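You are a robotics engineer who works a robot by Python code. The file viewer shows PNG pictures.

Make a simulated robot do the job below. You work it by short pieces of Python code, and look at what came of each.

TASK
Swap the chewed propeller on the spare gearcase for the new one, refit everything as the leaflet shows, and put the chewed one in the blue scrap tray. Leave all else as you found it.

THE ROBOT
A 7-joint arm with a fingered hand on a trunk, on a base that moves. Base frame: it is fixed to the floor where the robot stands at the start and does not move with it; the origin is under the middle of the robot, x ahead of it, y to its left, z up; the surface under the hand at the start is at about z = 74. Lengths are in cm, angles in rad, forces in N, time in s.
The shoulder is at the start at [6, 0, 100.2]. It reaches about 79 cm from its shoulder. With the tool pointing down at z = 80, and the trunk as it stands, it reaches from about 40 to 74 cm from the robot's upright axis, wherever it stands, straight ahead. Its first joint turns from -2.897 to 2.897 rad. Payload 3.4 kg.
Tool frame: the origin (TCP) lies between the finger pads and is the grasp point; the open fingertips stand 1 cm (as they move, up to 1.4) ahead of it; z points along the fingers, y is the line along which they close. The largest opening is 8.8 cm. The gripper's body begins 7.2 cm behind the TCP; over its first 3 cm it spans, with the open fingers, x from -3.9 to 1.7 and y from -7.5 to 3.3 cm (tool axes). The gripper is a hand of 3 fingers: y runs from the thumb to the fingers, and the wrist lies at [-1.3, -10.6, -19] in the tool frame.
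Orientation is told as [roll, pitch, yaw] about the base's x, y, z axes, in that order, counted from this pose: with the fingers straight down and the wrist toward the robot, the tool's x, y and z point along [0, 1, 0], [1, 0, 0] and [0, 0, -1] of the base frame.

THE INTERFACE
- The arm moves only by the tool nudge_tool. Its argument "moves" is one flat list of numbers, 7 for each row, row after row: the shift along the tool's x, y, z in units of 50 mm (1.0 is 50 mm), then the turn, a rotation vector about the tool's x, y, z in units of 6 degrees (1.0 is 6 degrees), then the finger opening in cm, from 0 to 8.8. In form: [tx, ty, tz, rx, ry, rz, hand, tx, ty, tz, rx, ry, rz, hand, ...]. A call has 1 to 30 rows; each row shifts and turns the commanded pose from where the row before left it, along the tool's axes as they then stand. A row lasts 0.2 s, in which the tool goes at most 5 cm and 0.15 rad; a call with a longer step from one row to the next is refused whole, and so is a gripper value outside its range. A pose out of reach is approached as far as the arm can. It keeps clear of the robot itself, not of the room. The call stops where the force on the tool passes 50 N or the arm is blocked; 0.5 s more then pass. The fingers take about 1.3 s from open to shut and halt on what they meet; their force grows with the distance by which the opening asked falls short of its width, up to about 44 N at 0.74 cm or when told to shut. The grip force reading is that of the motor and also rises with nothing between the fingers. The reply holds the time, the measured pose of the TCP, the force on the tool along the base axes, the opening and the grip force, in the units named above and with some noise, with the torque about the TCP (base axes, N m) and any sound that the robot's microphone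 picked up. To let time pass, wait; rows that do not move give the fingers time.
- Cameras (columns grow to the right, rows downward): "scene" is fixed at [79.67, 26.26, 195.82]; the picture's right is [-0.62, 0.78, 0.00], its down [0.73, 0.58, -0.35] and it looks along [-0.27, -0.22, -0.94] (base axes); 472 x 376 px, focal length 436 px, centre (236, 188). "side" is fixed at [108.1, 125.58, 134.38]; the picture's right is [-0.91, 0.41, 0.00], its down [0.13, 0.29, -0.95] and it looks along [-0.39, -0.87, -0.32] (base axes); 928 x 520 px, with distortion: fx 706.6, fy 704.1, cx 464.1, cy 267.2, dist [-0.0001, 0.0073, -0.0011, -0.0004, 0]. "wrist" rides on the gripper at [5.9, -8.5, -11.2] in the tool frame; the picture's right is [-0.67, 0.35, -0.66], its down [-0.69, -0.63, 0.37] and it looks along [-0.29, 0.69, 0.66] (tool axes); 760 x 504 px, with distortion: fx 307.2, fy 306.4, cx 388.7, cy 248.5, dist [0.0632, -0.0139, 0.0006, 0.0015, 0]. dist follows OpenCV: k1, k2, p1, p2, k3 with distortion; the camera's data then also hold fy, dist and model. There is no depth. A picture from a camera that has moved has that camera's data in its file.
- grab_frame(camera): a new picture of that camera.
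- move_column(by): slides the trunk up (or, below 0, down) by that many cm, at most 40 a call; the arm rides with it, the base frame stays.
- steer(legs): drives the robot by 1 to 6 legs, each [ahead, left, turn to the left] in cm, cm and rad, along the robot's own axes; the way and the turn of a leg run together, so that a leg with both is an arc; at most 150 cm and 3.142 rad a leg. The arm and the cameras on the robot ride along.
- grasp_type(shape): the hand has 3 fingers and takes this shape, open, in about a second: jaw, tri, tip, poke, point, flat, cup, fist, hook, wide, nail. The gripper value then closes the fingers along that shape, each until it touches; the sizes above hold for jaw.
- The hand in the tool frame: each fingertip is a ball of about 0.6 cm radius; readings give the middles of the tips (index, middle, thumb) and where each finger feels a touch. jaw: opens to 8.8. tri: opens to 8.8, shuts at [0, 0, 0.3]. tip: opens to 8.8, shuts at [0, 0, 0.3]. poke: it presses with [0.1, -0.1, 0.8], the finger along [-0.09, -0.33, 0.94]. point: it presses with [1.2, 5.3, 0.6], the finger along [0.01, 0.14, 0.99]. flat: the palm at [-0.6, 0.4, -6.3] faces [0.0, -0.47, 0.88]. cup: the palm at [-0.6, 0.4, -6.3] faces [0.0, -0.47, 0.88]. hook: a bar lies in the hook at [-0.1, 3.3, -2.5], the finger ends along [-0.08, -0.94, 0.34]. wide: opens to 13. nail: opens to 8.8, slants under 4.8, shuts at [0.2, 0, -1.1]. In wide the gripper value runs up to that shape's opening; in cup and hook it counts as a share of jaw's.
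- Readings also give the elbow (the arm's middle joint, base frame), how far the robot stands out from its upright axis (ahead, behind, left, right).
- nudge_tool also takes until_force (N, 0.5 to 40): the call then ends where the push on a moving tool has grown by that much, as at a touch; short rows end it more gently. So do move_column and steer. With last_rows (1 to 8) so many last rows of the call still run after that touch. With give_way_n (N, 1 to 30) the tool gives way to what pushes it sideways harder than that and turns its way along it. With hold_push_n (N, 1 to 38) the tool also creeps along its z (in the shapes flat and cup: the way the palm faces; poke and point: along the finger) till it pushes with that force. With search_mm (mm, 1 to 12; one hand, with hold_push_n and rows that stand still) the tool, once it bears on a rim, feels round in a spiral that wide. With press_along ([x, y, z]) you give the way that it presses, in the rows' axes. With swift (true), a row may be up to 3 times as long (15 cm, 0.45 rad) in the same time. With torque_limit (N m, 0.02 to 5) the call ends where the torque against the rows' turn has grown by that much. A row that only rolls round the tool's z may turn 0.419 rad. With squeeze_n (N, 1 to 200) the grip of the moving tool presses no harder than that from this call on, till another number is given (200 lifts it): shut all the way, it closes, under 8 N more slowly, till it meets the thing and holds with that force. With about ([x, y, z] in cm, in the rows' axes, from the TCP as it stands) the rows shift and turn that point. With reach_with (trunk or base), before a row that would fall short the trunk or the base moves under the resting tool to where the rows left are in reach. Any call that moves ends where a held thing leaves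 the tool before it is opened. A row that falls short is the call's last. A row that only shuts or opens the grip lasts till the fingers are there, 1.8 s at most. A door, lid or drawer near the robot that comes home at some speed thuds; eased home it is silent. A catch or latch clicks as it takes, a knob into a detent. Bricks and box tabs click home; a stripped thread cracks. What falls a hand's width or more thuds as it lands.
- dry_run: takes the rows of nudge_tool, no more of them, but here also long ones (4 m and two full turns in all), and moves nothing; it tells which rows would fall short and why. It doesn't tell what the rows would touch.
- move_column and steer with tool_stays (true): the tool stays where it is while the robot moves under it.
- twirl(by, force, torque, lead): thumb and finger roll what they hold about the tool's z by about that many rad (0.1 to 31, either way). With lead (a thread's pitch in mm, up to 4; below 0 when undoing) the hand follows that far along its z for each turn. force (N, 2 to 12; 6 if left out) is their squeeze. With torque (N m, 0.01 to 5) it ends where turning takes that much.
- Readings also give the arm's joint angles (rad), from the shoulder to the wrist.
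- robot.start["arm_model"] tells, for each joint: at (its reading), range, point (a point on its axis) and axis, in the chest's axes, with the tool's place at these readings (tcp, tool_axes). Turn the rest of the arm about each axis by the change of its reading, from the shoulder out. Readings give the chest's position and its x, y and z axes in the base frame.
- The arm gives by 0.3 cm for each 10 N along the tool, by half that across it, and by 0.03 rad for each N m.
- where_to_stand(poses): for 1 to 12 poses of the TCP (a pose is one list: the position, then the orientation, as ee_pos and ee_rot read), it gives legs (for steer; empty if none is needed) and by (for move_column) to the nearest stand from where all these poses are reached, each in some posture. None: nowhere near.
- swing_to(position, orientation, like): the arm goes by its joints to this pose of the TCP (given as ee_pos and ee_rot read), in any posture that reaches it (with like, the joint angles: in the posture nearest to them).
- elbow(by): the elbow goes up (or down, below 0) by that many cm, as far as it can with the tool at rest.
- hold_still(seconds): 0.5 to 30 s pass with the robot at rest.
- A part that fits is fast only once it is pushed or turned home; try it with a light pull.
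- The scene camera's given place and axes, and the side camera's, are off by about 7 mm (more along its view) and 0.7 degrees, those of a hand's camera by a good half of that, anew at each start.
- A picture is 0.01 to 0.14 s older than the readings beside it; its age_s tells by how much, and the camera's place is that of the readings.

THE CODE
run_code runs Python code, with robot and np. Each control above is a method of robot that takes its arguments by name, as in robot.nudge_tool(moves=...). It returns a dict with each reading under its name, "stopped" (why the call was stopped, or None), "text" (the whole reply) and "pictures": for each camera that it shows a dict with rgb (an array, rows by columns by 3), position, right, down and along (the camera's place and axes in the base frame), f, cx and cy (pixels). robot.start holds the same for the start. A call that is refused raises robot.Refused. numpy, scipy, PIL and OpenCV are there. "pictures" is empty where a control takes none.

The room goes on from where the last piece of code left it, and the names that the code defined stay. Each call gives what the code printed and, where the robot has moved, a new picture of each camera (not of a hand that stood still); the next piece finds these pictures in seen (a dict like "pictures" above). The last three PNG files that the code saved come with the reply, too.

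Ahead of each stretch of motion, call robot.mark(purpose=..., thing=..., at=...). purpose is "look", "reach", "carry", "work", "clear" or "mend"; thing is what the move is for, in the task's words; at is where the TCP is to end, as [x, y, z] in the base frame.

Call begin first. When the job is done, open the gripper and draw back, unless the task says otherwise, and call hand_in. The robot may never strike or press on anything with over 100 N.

Request:
begin()

```text
The code runs in /workdir/runs/start0.
clock: 0.0
ee_pos: [39.42, -17.18, 115.09]
ee_rot: [0.0, -0.001, 0.0]
force: [-0.1, 0.0, 0.0]
moment: [0.02, -0.02, 0.03]
grip_width: 8.73
grasp_force: 0.0
shape: jaw
fingertips: [[0.52, 4.86, 0.14], [-0.86, 5.05, 0.29], [-0.02, -5.01, 0.1]]
joint angles: [0.485, -0.171, -0.166, 1.606, 0.375, 1.194, -0.703]
elbow: [5.0, 0.13, 126.11]
trunk travel left (down, up): [-47.5, 11.5]
robot x, y, heading: [-0.07, 0.12, -0.002]
stands out: [45.7, 24.5, 23.9, 23.7]
chest position: [0.06, 0.02, 100.22]
chest axes: [[1.0, 0.0, 0.0006], [0.0, 1.0, -0.0003], [-0.0006, 0.0003, 1.0]]
at 0 s; pictures: scene, wrist, side
```

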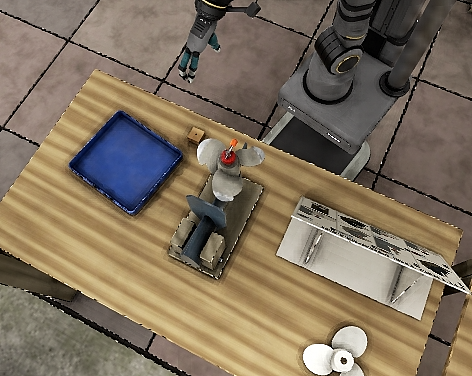

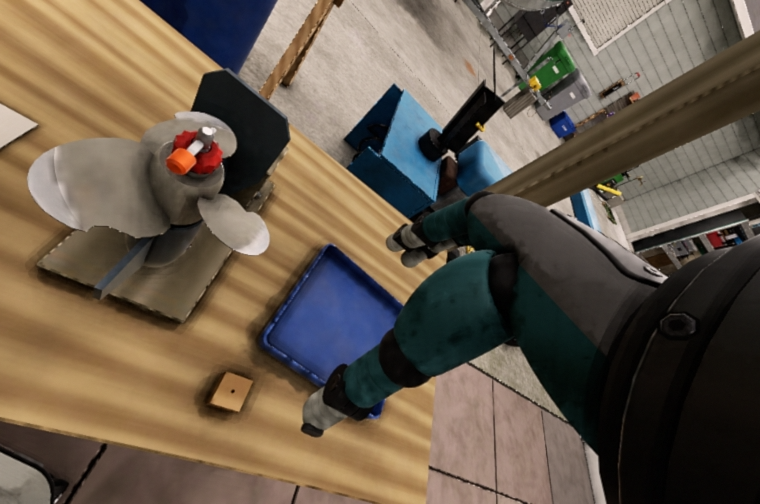

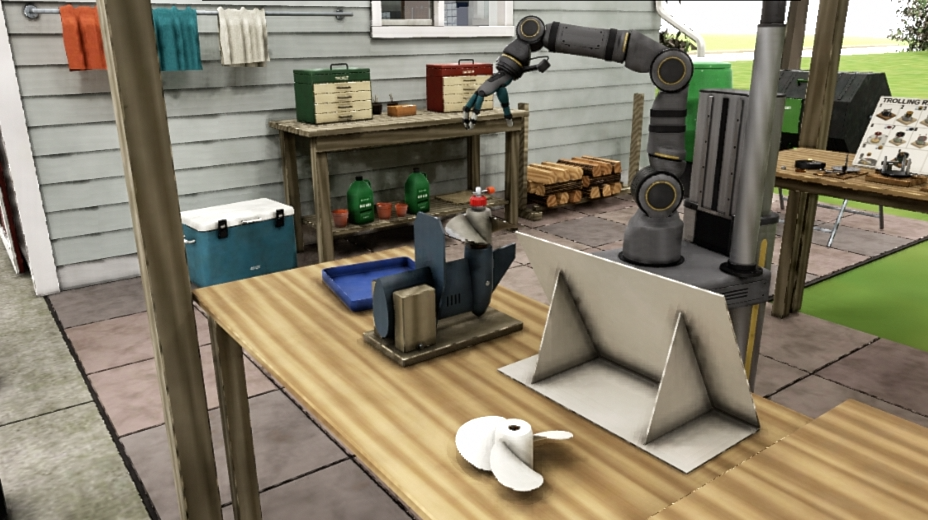

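```python
import numpy as np, cv2
from PIL import Image
S=robot.start
print(S.keys())
for k,v in S['pictures'].items():
    print(k,{a:(b if a!='rgb' else b.shape) for a,b in v.items()})
print(S['arm_model'])
def crop(p,x0,y0,x1,y1,s,name):
    im=Image.fromarray(p['rgb'] if isinstance(p,dict) else p).crop((x0,y0,x1,y1))
    im=im.resize((int((x1-x0)*s),int((y1-y0)*s)),Image.LANCZOS); im.save(name)
P=S['pictures']
crop(P['scene'],270,170,472,376,5,'a.png')
crop(P['scene'],150,100,300,290,6,'b.png')
crop(P['wrist'],0,50,320,430,3,'c.png')
```

```text
dict_keys(['stopped', 'text', 'clock', 'ee_pos', 'ee_rot', 'force', 'moment', 'grip_width', 'grasp_force', 'shape', 'fingertips', 'joint angles', 'elbow', 'trunk travel left (down, up)', 'robot x, y, heading', 'stands out', 'chest position', 'chest axes', 'pictures', 'arm_model'])
scene {'position': array([ 79.67,  26.26, 195.82]), 'right': array([-0.6222,  0.7828,  0.    ]), 'down': array([ 0.7341,  0.5835, -0.3472]), 'along': array([-0.2718, -0.216 , -0.9378]), 'f': 436.4, 'cx': 236.0, 'cy': 188.0, 'age_s': 0.04, 'rgb': (376, 472, 3)}
wrist {'position': array([ 30.96, -11.36, 126.16]), 'right': array([ 0.3483, -0.6689,  0.6565]), 'down': array([-0.6291, -0.6861, -0.3653]), 'along': array([ 0.6949, -0.2858, -0.6599]), 'f': 307.2, 'cx': 388.7, 'cy': 248.5, 'fy': 306.4, 'dist': array([ 0.0632, -0.0139,  0.0006,  0.0015,  0.    ]), 'model': 'radial', 'age_s': 0.035, 'rgb': (504, 760, 3)}
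side {'position': array([108.1 , 125.58, 134.38]), 'right': array([-0.9126,  0.4089,  0.    ]), 'down': array([ 0.1302,  0.2905, -0.948 ]), 'along': array([-0.3876, -0.8651, -0.3184]), 'f': 706.6, 'cx': 464.1, 'cy': 267.2, 'fy': 704.1, 'dist': array([-0.0001,  0.0073, -0.0011, -0.0004,  0.    ]), 'model': 'radial', 'age_s': 0.018, 'rgb': (520, 928, 3)}
{'at': [0.4852, -0.17052, -0.16598, 1.60588, 0.37559, 1.19398, -0.70407], 'range': [[-2.86234, 2.86234], [-1.46608, 2.05949], [-2.56563, 2.56563], [0.03491, 2.56563], [-2.86234, 2.86234], [-2.00713, 2.00713], [-3.00197, 3.00197]], 'point': [[6.05, -0.03, -15.32], [6.06, -0.03, 0.03], [4.89, 0.58, 7.73], [4.85, -0.03, 26.27], [12.26, -5.82, 30.97], [28.9, -18.53, 33.76], [33.11, -18.53, 28.17]], 'axis': [[-0.0006, 0.0003, -1.0], [0.4663, 0.8846, 0.0], [-0.1495, 0.0788, 0.9856], [0.604, 0.7965, 0.0279], [0.7876, -0.6019, 0.1321], [0.5172, 0.7622, 0.3894], [0.6014, 0.0001, -0.799]], 'slides': [False, False, False, False, False, False, False], 'tcp': [39.48, -17.26, 14.78], 'tool_axes': [[0.0, 1.0, 0.0001], [1.0, 0.0, -0.0006], [-0.0006, 0.0001, -1.0]]}
at 0 s; pictures: a.png, b.png, c.png
```

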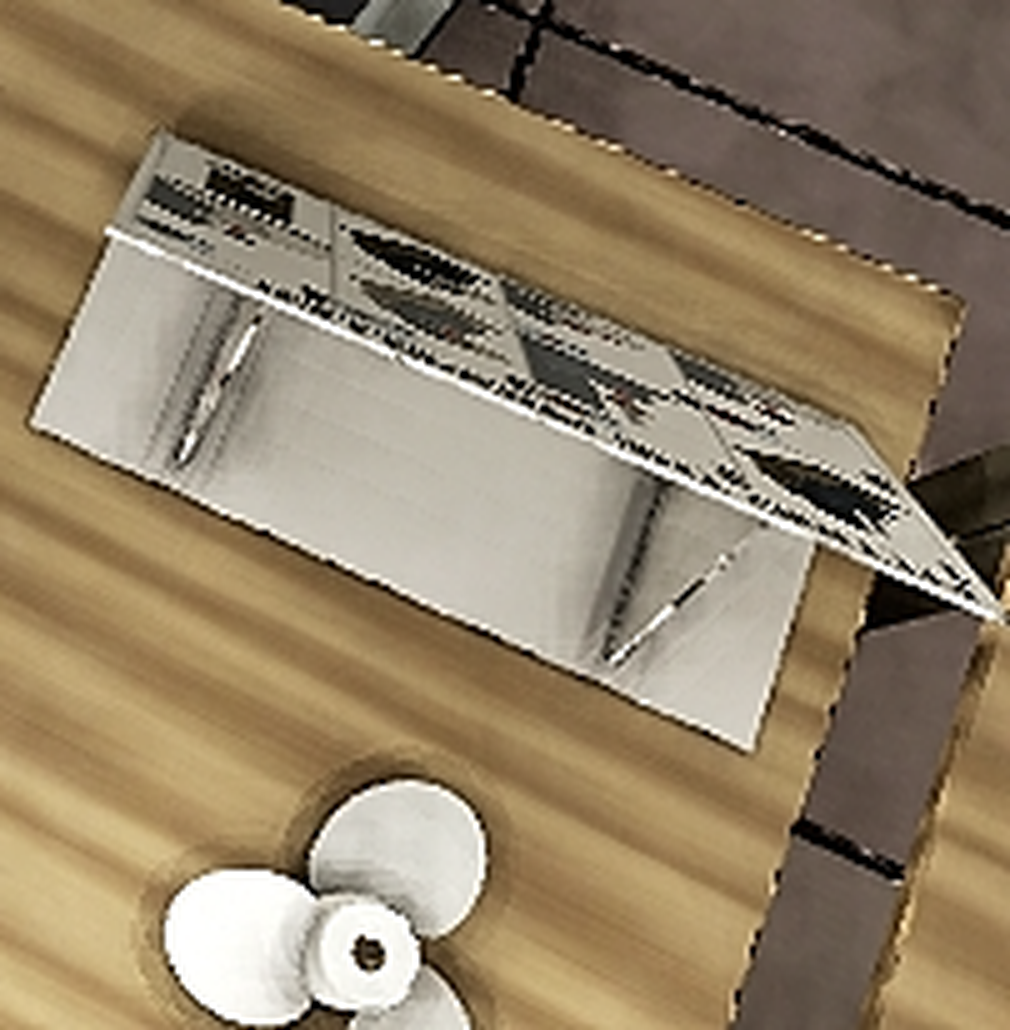

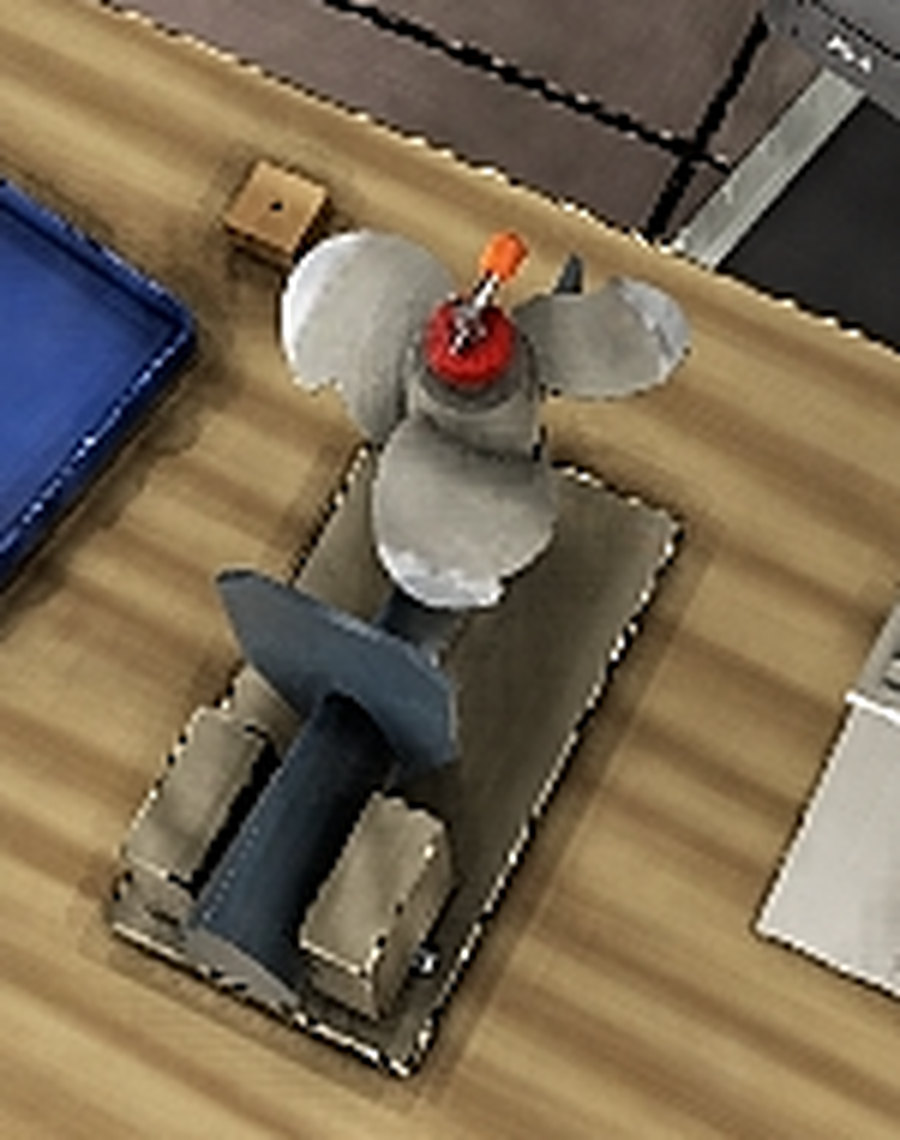

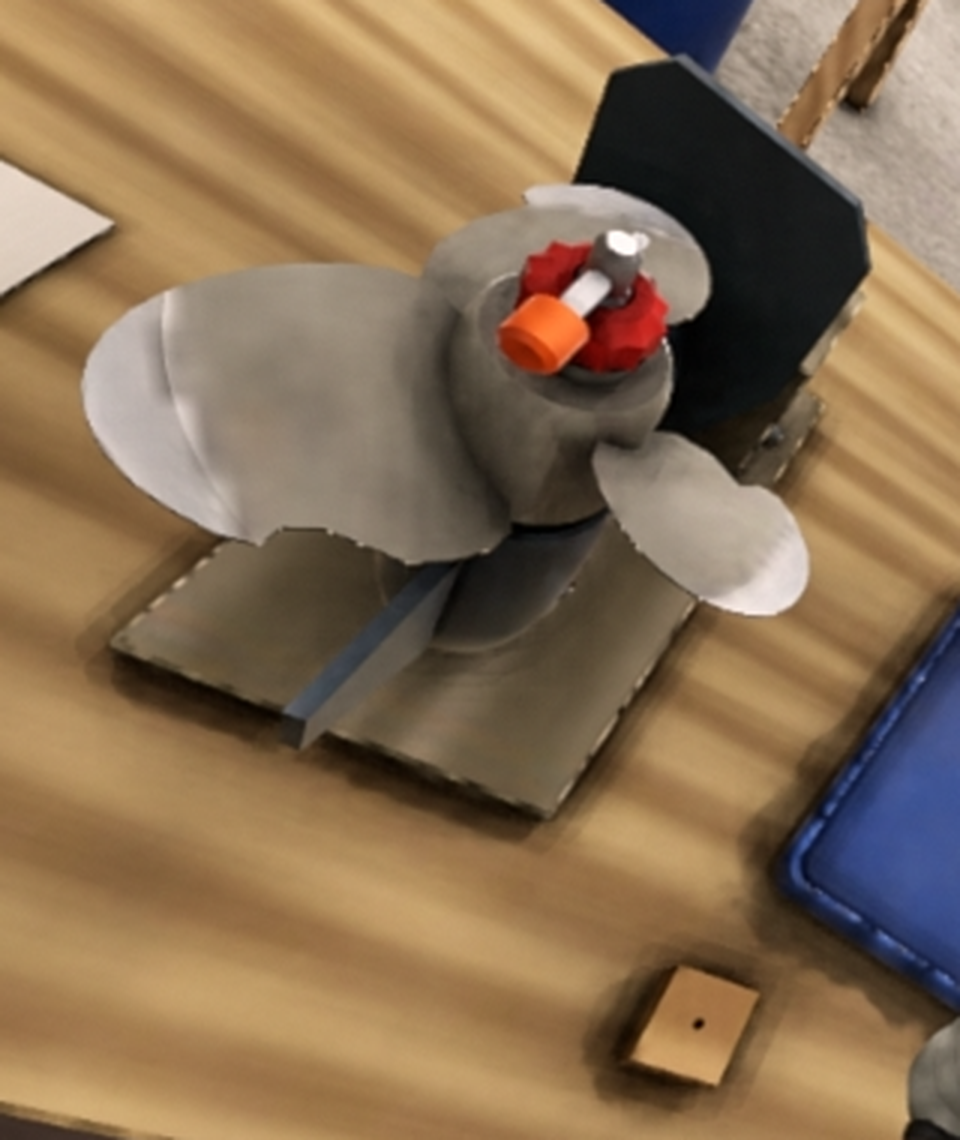

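```python
from scipy.spatial.transform import Rotation as Rot
def K(p):
    return np.array([[p['f'],0,p['cx']],[0,p.get('fy',p['f']),p['cy']],[0,0,1.]]), np.array(p.get('dist',np.zeros(5)),float)
def Rc(p):
    M=np.array([p['right'],p['down'],p['along']],float).T
    u,_,vt=np.linalg.svd(M); return u@vt
def ray(p,u,v):
    k,d=K(p); q=cv2.undistortPoints(np.array([[[u,v]]],float),k,d)[0,0]
    r=Rc(p)@np.array([q[0],q[1],1]); return np.array(p['position'],float), r/np.linalg.norm(r)
def proj(p,X):
    k,d=K(p); X=np.atleast_2d(np.array(X,float)); c=(X-p['position'])@Rc(p)
    return cv2.projectPoints(c,np.zeros(3),np.zeros(3),k,d)[0][:,0]
def onz(p,u,v,z):
    o,r=ray(p,u,v); return o+r*(z-o[2])/r[2]
def tri(obs):
    A=np.zeros((3,3));b=np.zeros(3);rs=[]
    for p,u,v in obs:
        o,r=ray(p,u,v);M=np.eye(3)-np.outer(r,r);A+=M;b+=M@o;rs.append((o,M))
    X=np.linalg.solve(A,b); return X.round(2),[round(float(np.linalg.norm(M@(X-o))),2) for o,M in rs]
np.set_printoptions(suppress=True,precision=3)
crop(P['side'],400,160,560,300,7,'a.png')
crop(P['side'],430,390,600,510,6,'b.png')
crop(P['wrist'],140,100,260,220,8,'c.png')
```

```text
at 0 s; pictures: a.png, b.png, c.png
```

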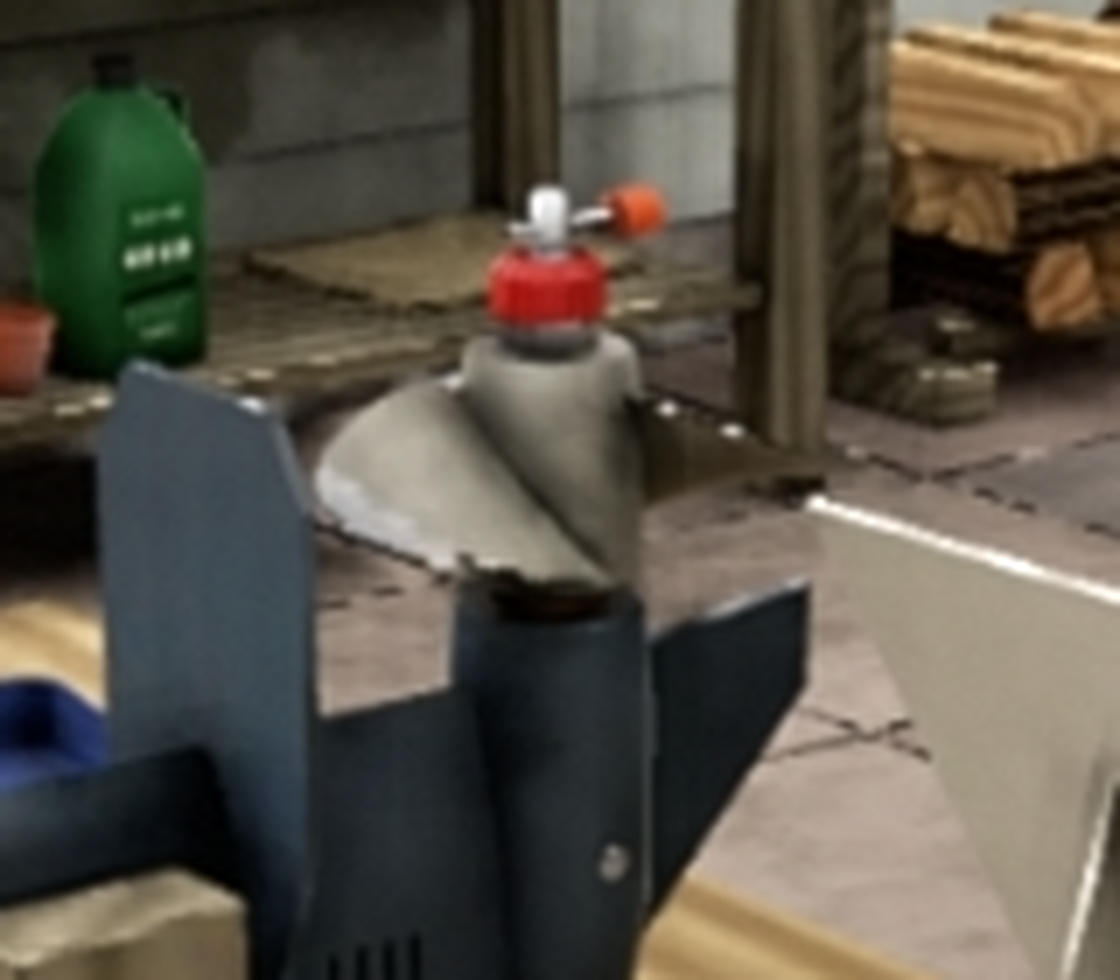

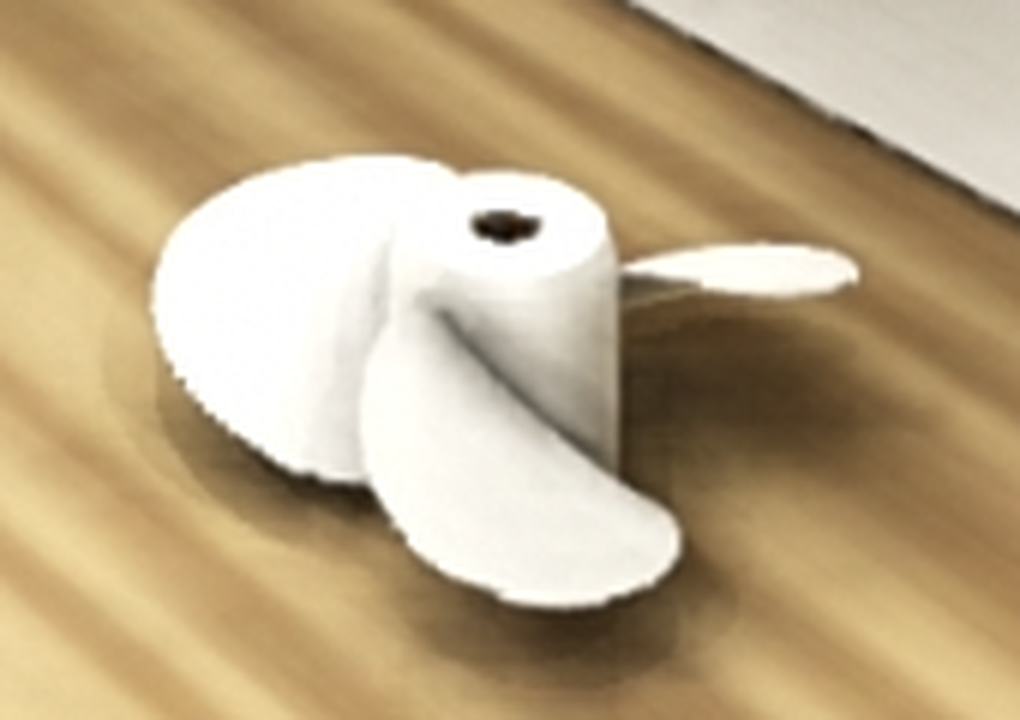

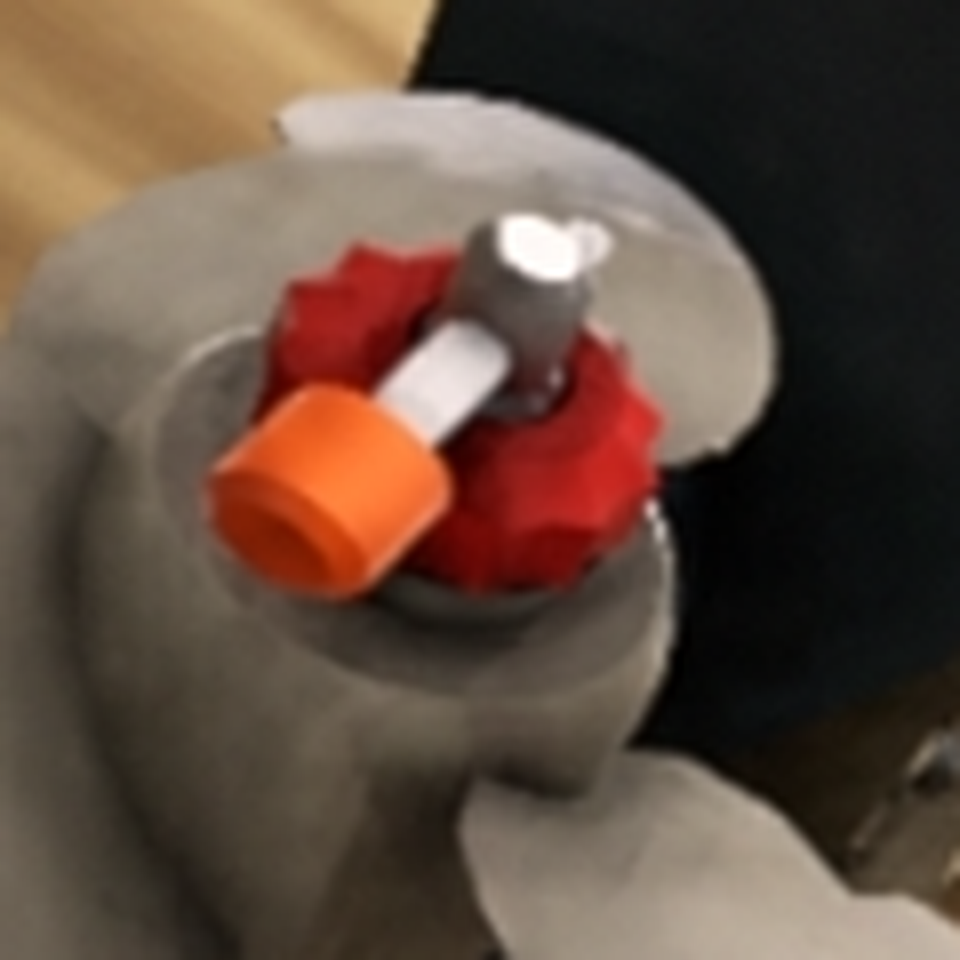

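```python
sc,wr,sd=P['scene'],P['wrist'],P['side']
print('shaft top',tri([(wr,140+540/8-.5,100+245/8-.5),(sd,400+548/7-.5,160+190/7-.5)]))
print('shaft top',tri([(wr,140+540/8-.5,100+245/8-.5),(sd,400+548/7-.5,160+190/7-.5),(sc,150+470/6-.5,100+320/6-.5)]))
print('knob',tri([(wr,140+330/8-.5,100+490/8-.5),(sd,400+637/7-.5,160+210/7-.5),(sc,150+503/6-.5,100+257/6-.5)]))
print('block hole',tri([(wr,698/3-.5,50+1023/3-.5),(sc,150+276/6-.5,100+207/6-.5)]))
print('new prop hole',tri([(sd,430+505/6-.5,390+227/6-.5),(sc,270+368/5-.5,170+953/5-.5)]))
print('leaflet top corner',tri([(sd,516,232),(sc,270+108/5,170+232/5)]))
print('leaflet top corner2',tri([(sd,724,296),(sc,270+1003/5,170+617/5)]))
print('leaflet base corner',tri([(sd,498,369),(sc,270+30/5,170+425/5),(wr,38,125)]))
print('leaflet base corner2',tri([(sd,686,472),(sc,270+752/5,170+750/5)]))
print('leaflet bottom corner2',tri([(sd,759,428),(sc,270+850/5,170+425/5)]))
print('leaflet bottom corner1',onz(sc,270+162/5,170+128/5,74))
for n,(u,v) in dict(t1=(96,70),t2=(462,229),t3=(0,232),tray1=(120,111),tray2=(183,152),tray3=(134,215),tray4=(68,166)).items(): print(n,onz(sc,u,v,74 if n[1]!='r' else 77))
print('base corner',tri([(wr,548/3,50+820/3),(sc,150+365/6,100+450/6)]))
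print('base corner',tri([(wr,112/3,50+642/3),(sc,150+680/6,100+520/6),(sd,523,321)]))
```

```text
shaft top (array([ 48.08,  -2.55, 104.42]), [0.45, 0.45])
shaft top (array([ 47.97,  -2.16, 104.42]), [0.79, 0.19, 0.64])
knob (array([ 44.82,  -2.96, 103.52]), [0.86, 0.37, 0.58])
block hole (array([ 40.27, -21.26,  79.76]), [0.7, 0.7])
new prop hole (array([65.45, 48.24, 80.73]), [0.25, 0.25])
leaflet top corner (array([ 49.68,  18.38, 100.21]), [0.21, 0.21])
leaflet top corner2 (array([ 39.59,  58.57, 100.31]), [0.03, 0.03])
leaflet base corner (array([53.72, 19.01, 74.13]), [0.32, 0.79, 1.1])
leaflet base corner2 (array([43.61, 59.95, 74.52]), [0.33, 0.33])
leaflet bottom corner2 (array([24.96, 55.35, 74.53]), [0.37, 0.37])
leaflet bottom corner1 [34.019 15.063 74.   ]
t1 [ 40.595 -63.951  74.   ]
t2 [13.755 56.917 74.   ]
t3 [ 97.04  -46.438  74.   ]
tray1 [ 47.686 -45.187  77.   ]
tray2 [ 46.108 -20.689  77.   ]
tray3 [ 69.643 -18.689  77.   ]
tray4 [ 70.726 -44.339  77.   ]
base corner (array([ 45.39, -11.45,  71.75]), [0.48, 0.48])
base corner (array([40.34,  4.16, 75.92]), [1.18, 0.88, 0.34])
at 0 s; pictures: none, as the robot has not moved
```

```python
R0=np.array([[0,1,0],[1,0,0],[0,0,-1.]]).T
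def RR(rpy): return Rot.from_euler('xyz',rpy).as_matrix()@R0
def RPY(R): return Rot.from_matrix(R@R0.T).as_euler('xyz')
Rs=RR(S['ee_rot']); camT=Rs.T@(wr['position']-np.array(S['ee_pos'])); camR=Rs.T@Rc(wr)
print(camT,camR.T)
def wcam(p,R):
    M=R@camR; q=dict(wr); q.update(position=np.array(p)+R@camT,right=M[:,0],down=M[:,1],along=M[:,2]); return q
AM=S['arm_model']
def fk(q,chest=np.array([0.06,0.02,100.22]),Rch=np.eye(3)):
    R=np.eye(3);t=np.zeros(3);pts=[]
    for i in range(7):
        a=np.array(AM['axis'][i]);a=a/np.linalg.norm(a);c=np.array(AM['point'][i])
        pts.append(chest+Rch@(R@c+t))
        Ri=Rot.from_rotvec(a*(q[i]-AM['at'][i])).as_matrix()
        t=R@(c-Ri@c)+t;R=R@Ri
    return chest+Rch@(R@np.array(AM['tcp'])+t),Rch@R@np.array(AM['tool_axes']).T,np.array(pts)
print(fk(S['joint angles']))
L=np.array([[49.68,18.38,100.21],[39.59,58.57,100.31],[24.6,55.3,74.5],[34.4,15.1,74.5]])
g=np.array([L[0]*(1-a)*(1-b)+L[1]*a*(1-b)+L[2]*a*b+L[3]*(1-a)*b for b in np.linspace(0,1,7) for a in np.linspace(0,1,9)])
mask=np.zeros((504,760),np.uint8)
cv2.fillPoly(mask,[np.array([(380,235),(470,190),(520,192),(665,275),(760,235),(760,504),(600,504),(590,430),(515,345),(430,385),(320,442),(295,430),(330,370),(400,300),(405,270)])],1)
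dist=cv2.distanceTransform(np.pad(1-mask,1),cv2.DIST_L2,3)[1:-1,1:-1]
nL=np.cross(L[1]-L[0],L[3]-L[0]);nL/=np.linalg.norm(nL);nL*=np.sign(nL[2]);print(nL)
rng=np.random.default_rng(0);res=[]
for i in range(40000):
    p=np.array([rng.uniform(22,42),rng.uniform(5,40),rng.uniform(98,118)]);e=np.array([rng.uniform(-.5,.5),rng.uniform(-.5,.5),rng.uniform(-.2,1.3)])
    if (p-L[0])@nL<10 : continue
    c=wcam(p,RR(e))
    if np.min((g-c['position'])@c['along'])<5: continue
    uv=proj(c,g)
    if uv.min()<0 or uv[:,0].max()>759 or uv[:,1].max()>503: continue
    if dist[uv[:,1].astype(int),uv[:,0].astype(int)].min()<3: continue
    G=uv.reshape(7,9,2)
    a=np.linalg.norm(np.diff(G,axis=0),axis=2).min()/5.1;b=np.linalg.norm(np.diff(G,axis=1),axis=2).min()/5.2
    res.append((min(a,b),a,b,*p,*e))
res=np.array(sorted(res,reverse=True));print(len(res));print(res[:20])
```

```text
[  5.82   -8.449 -11.078] [[-0.669  0.349 -0.656]
 [-0.686 -0.629  0.365]
 [-0.286  0.694  0.661]]
(array([ 39.53 , -17.236, 115.01 ]), array([[ 0.001,  1.   , -0.001],
       [ 1.   , -0.001,  0.   ],
       [ 0.   , -0.001, -1.   ]]), array([[  6.11 ,  -0.01 ,  84.9  ],
       [  6.12 ,  -0.01 , 100.25 ],
       [  4.947,   0.601, 107.949],
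       [  4.899,  -0.004, 126.489],
       [ 12.308,  -5.792, 131.193],
       [ 28.95 , -18.499, 133.99 ],
       [ 33.16 , -18.502, 128.4  ]]))
[-0.829 -0.209  0.519]
320
[[  8.707   8.846   8.707  33.554  26.078 117.248  -0.428  -0.      0.916]
 [  7.786   7.786   8.297  35.017  34.073 117.676  -0.456   0.211   1.066]
 [  7.204   7.242   7.204  27.263  15.298 113.38   -0.187  -0.17    0.798]
 [  6.997   6.997   7.049  24.959  17.314 114.696  -0.101  -0.156   0.606]
 [  6.987   7.522   6.987  31.703  18.05  115.965  -0.286  -0.147   0.938]
 [  6.947   6.947   7.021  26.062  11.85  114.261   0.017  -0.179   0.614]
 [  6.918   7.525   6.918  32.614  19.12  115.342  -0.351  -0.083   1.021]
 [  6.916   7.532   6.916  33.058  11.903 110.57    0.003  -0.23    0.755]
 [  6.875   6.926   6.875  26.198  13.533 117.853  -0.211  -0.167   0.763]
 [  6.85    6.964   6.85   24.417  14.268 114.263  -0.306  -0.202   0.835]
 [  6.84    6.942   6.84   25.482  17.262 116.099  -0.278  -0.153   0.853]
 [  6.828   7.186   6.828  24.266  16.272 111.527  -0.412  -0.269   0.914]
 [  6.81    6.81    7.751  40.085  32.355 116.085  -0.303   0.194   1.112]
 [  6.803   6.89    6.803  25.587  15.364 115.468  -0.249  -0.164   0.837]
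 [  6.727   6.727   6.813  24.854  10.088 114.894   0.083  -0.192   0.524]
 [  6.663   7.401   6.663  30.059  14.27  110.299  -0.311  -0.228   0.955]
 [  6.63    6.63    6.635  22.517  16.188 116.046  -0.274  -0.133   0.79 ]
 [  6.624   6.628   6.624  24.1     7.269 112.768   0.317  -0.325   0.383]
 [  6.619   6.627   6.619  23.042  12.193 115.137  -0.178  -0.205   0.728]
 [  6.609   6.747   6.609  22.968  14.274 115.436   0.093  -0.367   0.538]]
at 0 s; pictures: none, as the robot has not moved
```

```python
st={'p':np.array(S['ee_pos'],float),'R':RR([0,0,0]),'g':8.8,'last':S}
def rows_to(way,p=None,R=None,g=None,step=4.0,ang=0.13):
    p=st['p'].copy() if p is None else np.array(p,float);R=st['R'].copy() if R is None else R;g=st['g'] if g is None else g
    rows=[]
    for w in way:
        p1=np.array(w[0],float) if w[0] is not None else p;R1=R if w[1] is None else (RR(w[1]) if np.ndim(w[1])==1 else w[1]);g1=g if len(w)<3 or w[2] is None else w[2]
        s=w[3] if len(w)>3 else step
        rv=Rot.from_matrix(R.T@R1).as_rotvec()
        n=int(max(1,np.ceil(np.linalg.norm(p1-p)/s-1e-6),np.ceil(np.linalg.norm(rv)/ang-1e-6)))
        d=(p1-p)/n
        for i in range(n):
            rows.append([*(R.T@d/5),*(rv/n/np.radians(6)),g+(g1-g)*(i+1)/n])
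            R=R@Rot.from_rotvec(rv/n).as_matrix()
        p=p1;R=R1;g=g1
    return rows,p,R,g
def flat(rows): return [float(x) for r in rows for x in r]
def show(r):
    st['last']=r
    print({k:r.get(k) for k in ['stopped','clock','ee_pos','ee_rot','force','moment','grip_width','grasp_force','joint angles']})
def sync(r=None):
    r=r or st['last']; st['p']=np.array(r['ee_pos'],float); st['R']=RR(r['ee_rot'])
def go(way,step=4.0,ang=0.13,full=False,**kw):
    rows,p,R,g=rows_to(way,step=step,ang=ang)
    r=robot.nudge_tool(moves=flat(rows),**kw)
    st.update(p=p,R=R,g=g,last=r)
    if full: print(r['text'])
    else: show(r)
    if r['stopped'] or kw.get('hold_push_n') or kw.get('give_way_n'): sync(r)
    return r
def dry(way,**kw):
    rows,p,R,g=rows_to(way,**kw); r=robot.dry_run(moves=flat(rows)); print(len(rows),r['text'])
dry([([36,4,118],[-0.2,0,0.45]),([33.5,25,117.3],[-0.42,0,0.91])])
```

```text
12 every row is in reach
fingertips at the last pose, as now bent (base frame): [[36.2, 29.1, 116.8], [37.3, 28.3, 117.2], [30.5, 21.0, 117.1]]
at 0 s; pictures: scene, wrist, side
```

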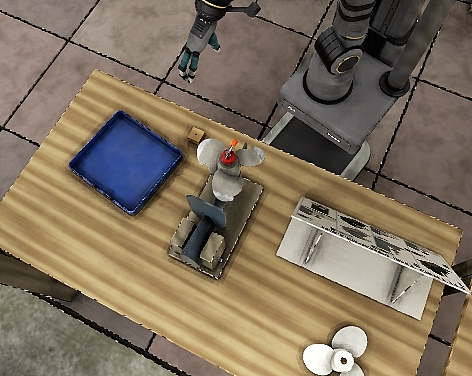

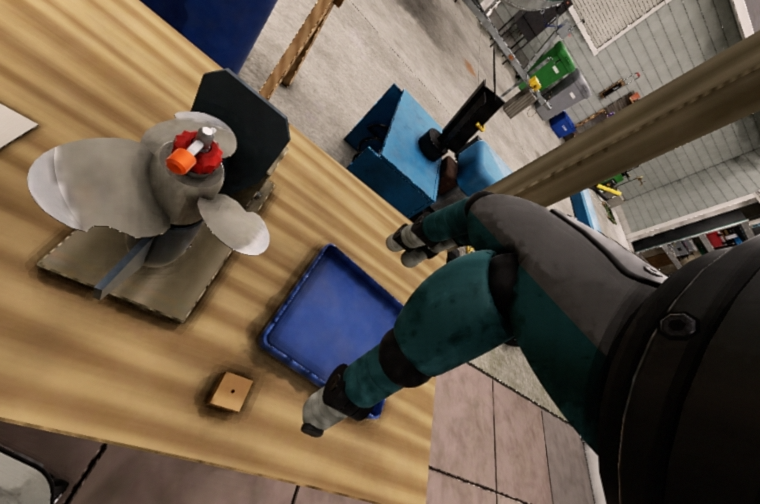

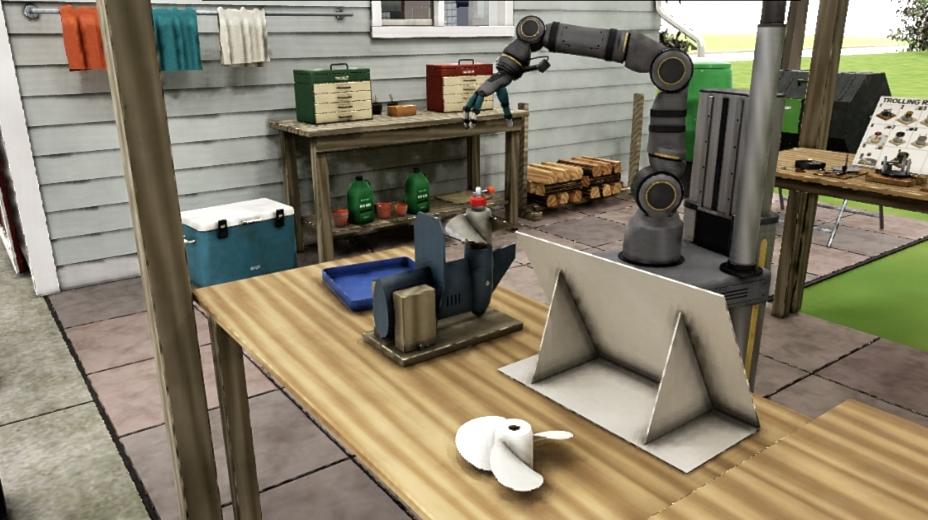

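```python
robot.mark(purpose='look',thing='leaflet',at=[33.5,25,117.3])
r=go([([36,4,118],[-0.2,0,0.45]),([33.5,25,117.3],[-0.42,0,0.91])])
W1=r['pictures']['wrist'] if 'wrist' in r['pictures'] else robot.grab_frame(camera='wrist')['pictures']['wrist']
def rect(p,o,ex,ey,w,h,s,name=None):
    xs,ys=np.meshgrid(np.arange(int(w*s))/s,np.arange(int(h*s))/s)
    X=np.array(o)+xs.reshape(-1,1)*np.array(ex)+ys.reshape(-1,1)*np.array(ey)
    k,d=K(p);c=(X-p['position'])@Rc(p);x=c[:,0]/c[:,2];y=c[:,1]/c[:,2];r2=x*x+y*y
    f=1+d[0]*r2+d[1]*r2*r2
    u=k[0,0]*(x*f+2*d[2]*x*y+d[3]*(r2+2*x*x))+k[0,2];v=k[1,1]*(y*f+d[2]*(r2+2*y*y)+2*d[3]*x*y)+k[1,2]
    im=cv2.remap(p['rgb'],u.reshape(xs.shape).astype(np.float32),v.reshape(xs.shape).astype(np.float32),cv2.INTER_CUBIC)
    if name: Image.fromarray(im).save(name)
    return im
ex=(L[0]-L[1]);ex/=np.linalg.norm(ex);ey=np.cross(ex,nL);ey*=-np.sign(ey[2])
rect(W1,L[1]-ex*1.5-ey*1.5,ex,ey,45,34,32,'a.png');
```

```text
{'stopped': None, 'clock': 3.8, 'ee_pos': [33.42, 24.96, 117.04], 'ee_rot': [-0.422, -0.002, 0.91], 'force': [-0.2, 0.0, 0.2], 'moment': [0.0, 0.02, 0.01], 'grip_width': 8.74, 'grasp_force': 0.0, 'joint angles': [0.211, -0.469, 0.738, 1.684, 0.215, 1.054, -0.489]}
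at 4 s; pictures: scene, wrist, side, a.png
```

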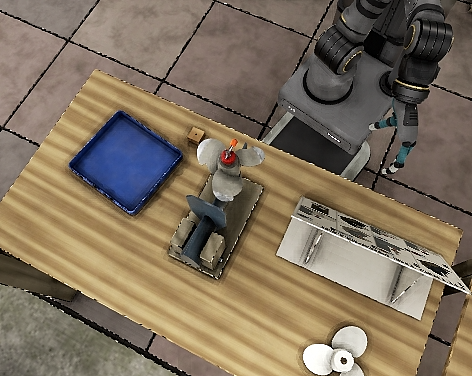

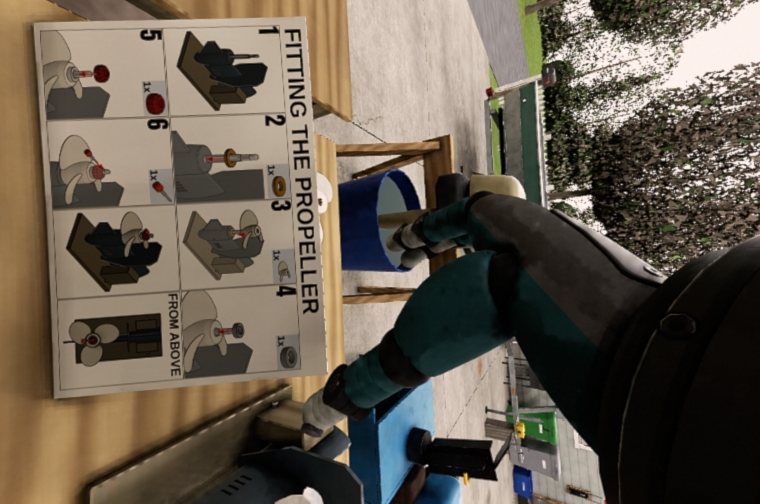

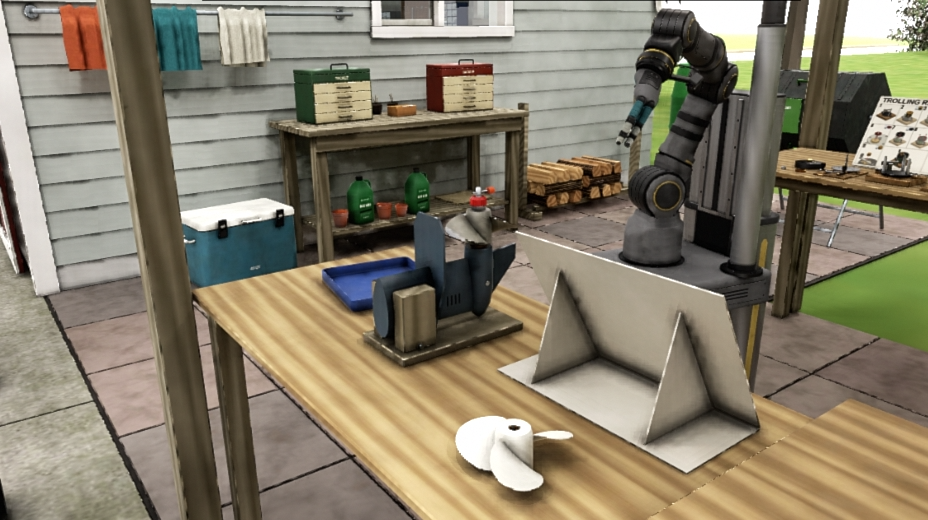

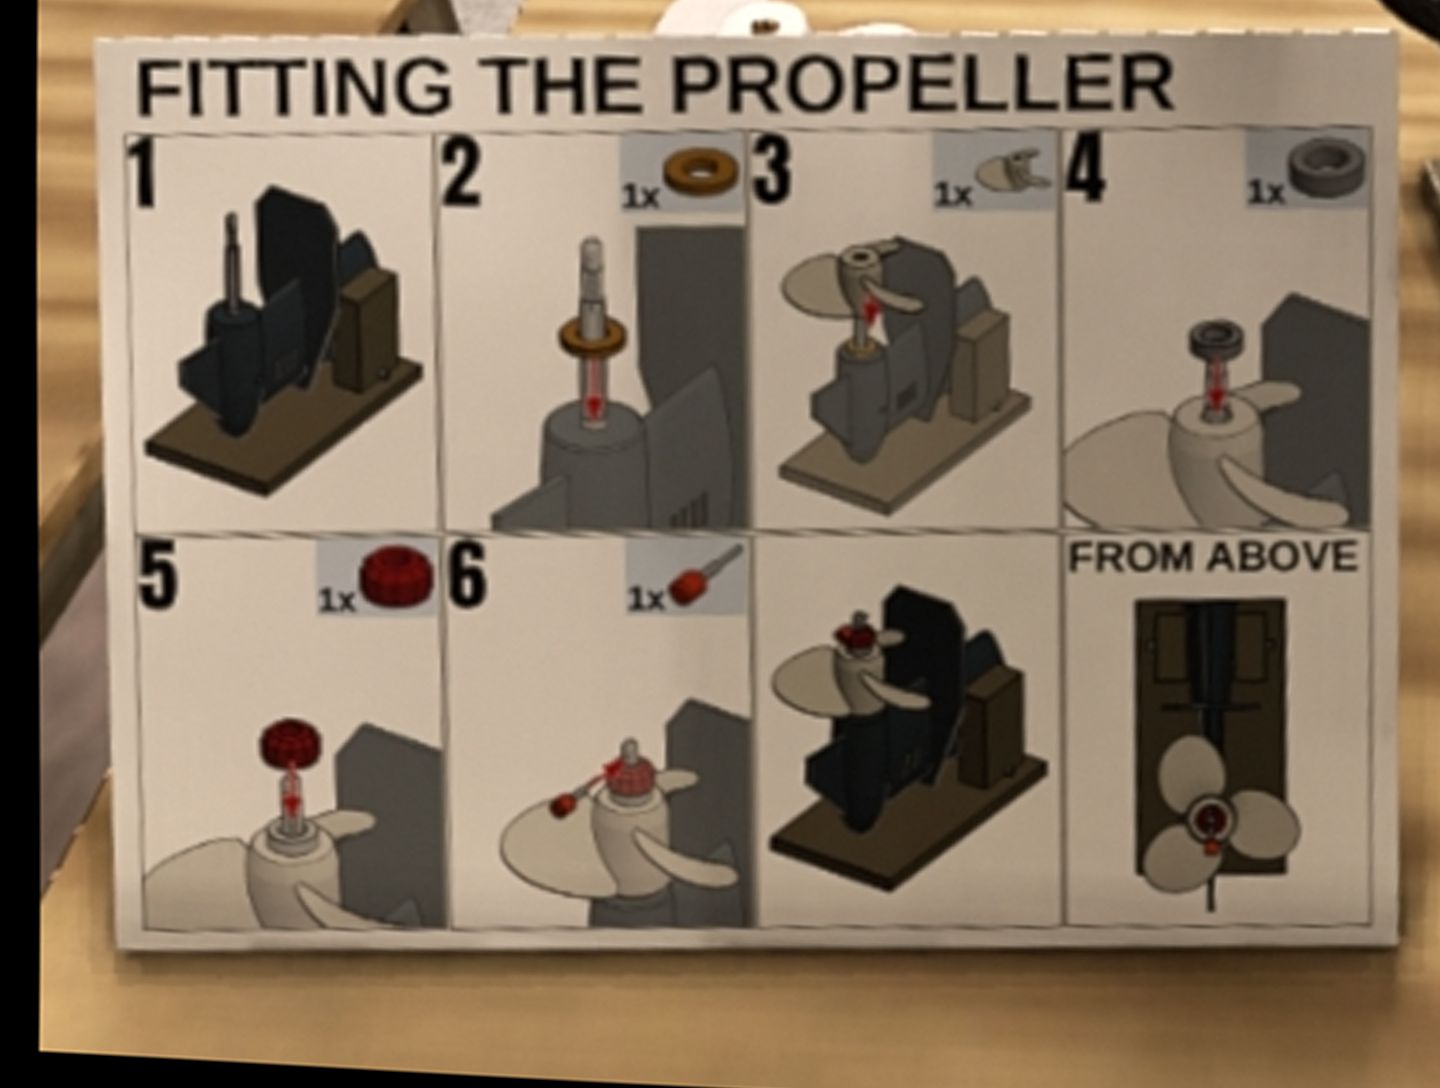

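```python
def avg(cam,n=6):
    ps=[robot.grab_frame(camera=cam)['pictures'][cam] for i in range(n)]
    q=dict(ps[0]);q['rgb']=np.mean([p['rgb'].astype(float) for p in ps],0).round().astype(np.uint8)
    for k in ['position','right','down','along']: q[k]=np.mean([p[k] for p in ps],0)
    return q
W1=avg('wrist');SC=avg('scene');SD=avg('side')
im=rect(W1,L[1]-ex*1.5-ey*1.5,ex,ey,45,34,64)
im=(255*(im/255.)**0.7).astype(np.uint8)
Image.fromarray(im[250:1070,860:2760]).save('a.png');Image.fromarray(im[1060:1880,260:1520]).save('b.png');Image.fromarray(im[1060:1880,1500:2760]).save('c.png')
```

```text
at 4 s; pictures: a.png, b.png, c.png
```

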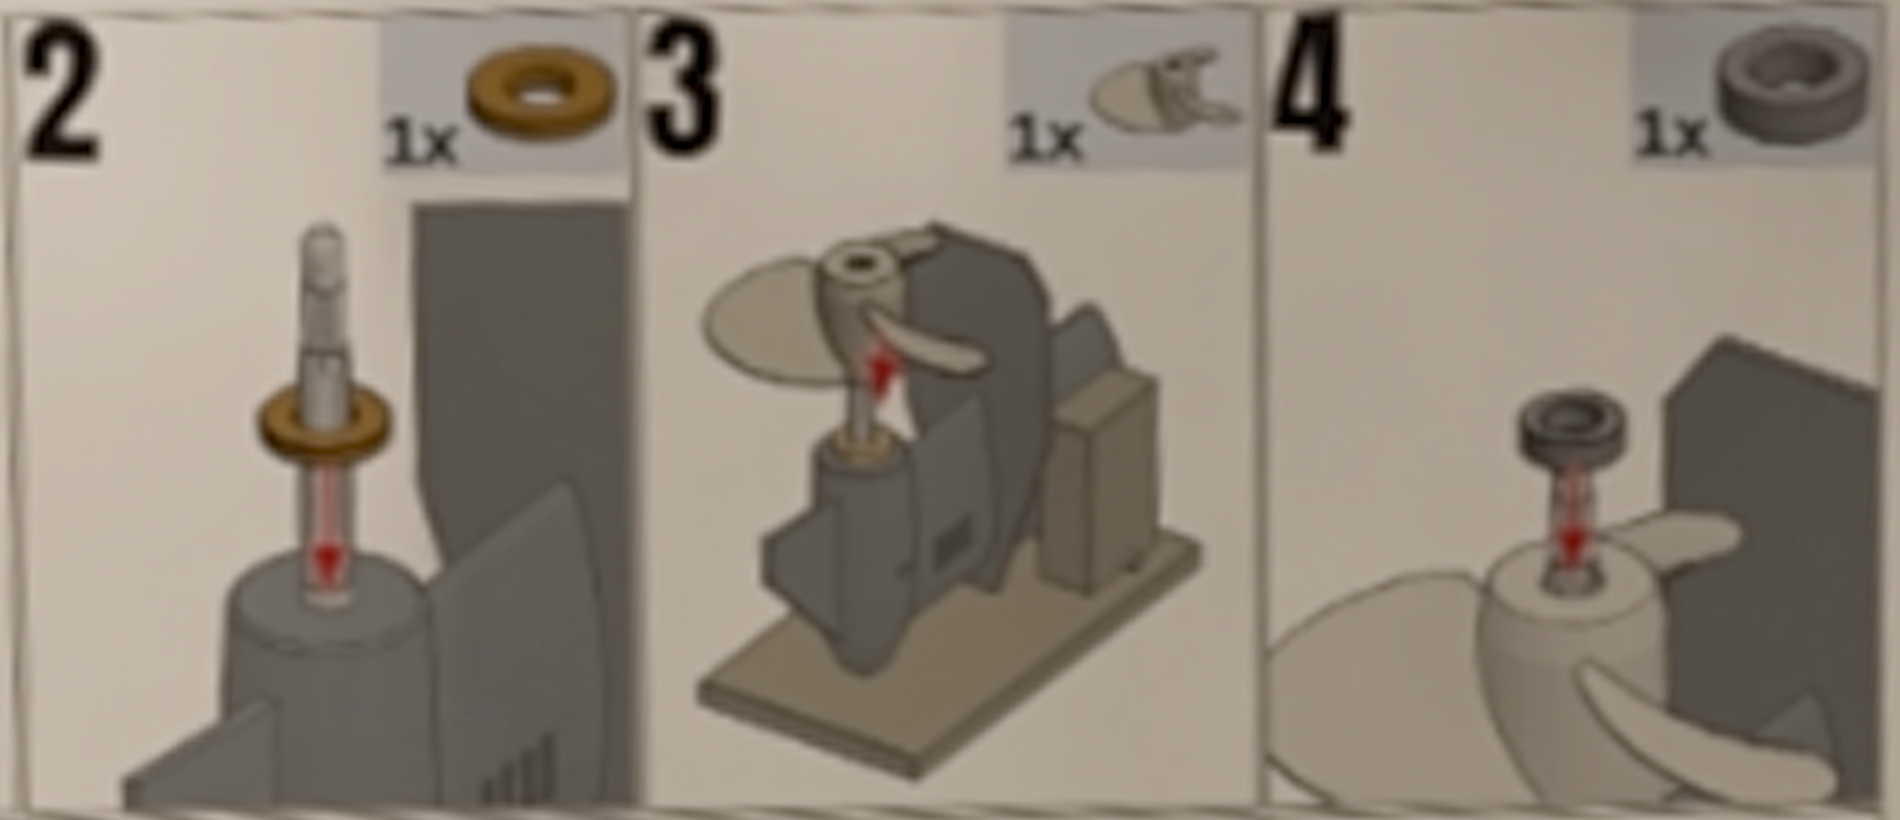

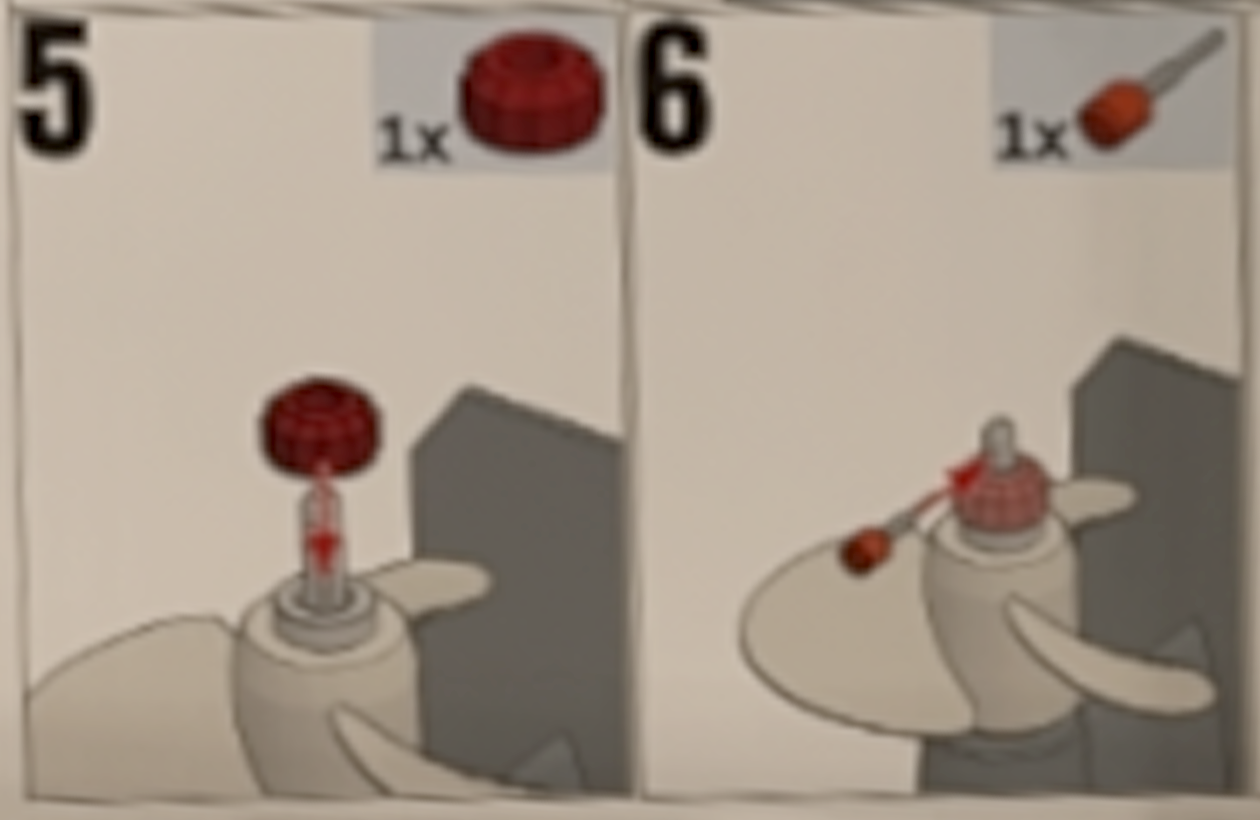

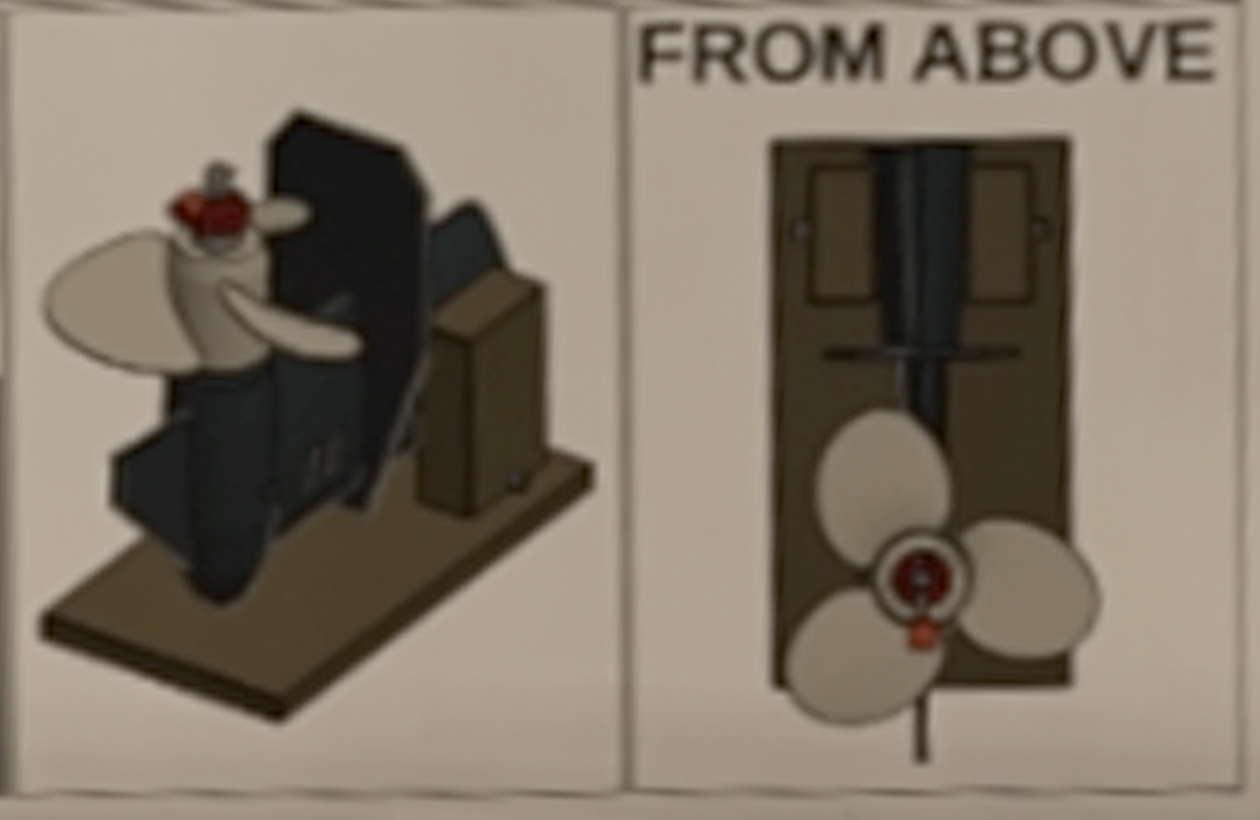

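```python
crop(sc,240,0,472,240,5,'a.png')
crop(sd,600,150,860,430,4,'b.png')
im=(255*(W1['rgb']/255.)**0.6).astype(np.uint8);crop(im,0,0,500,504,2,'c.png')
```

```text
at 4 s; pictures: a.png, b.png, c.png
```

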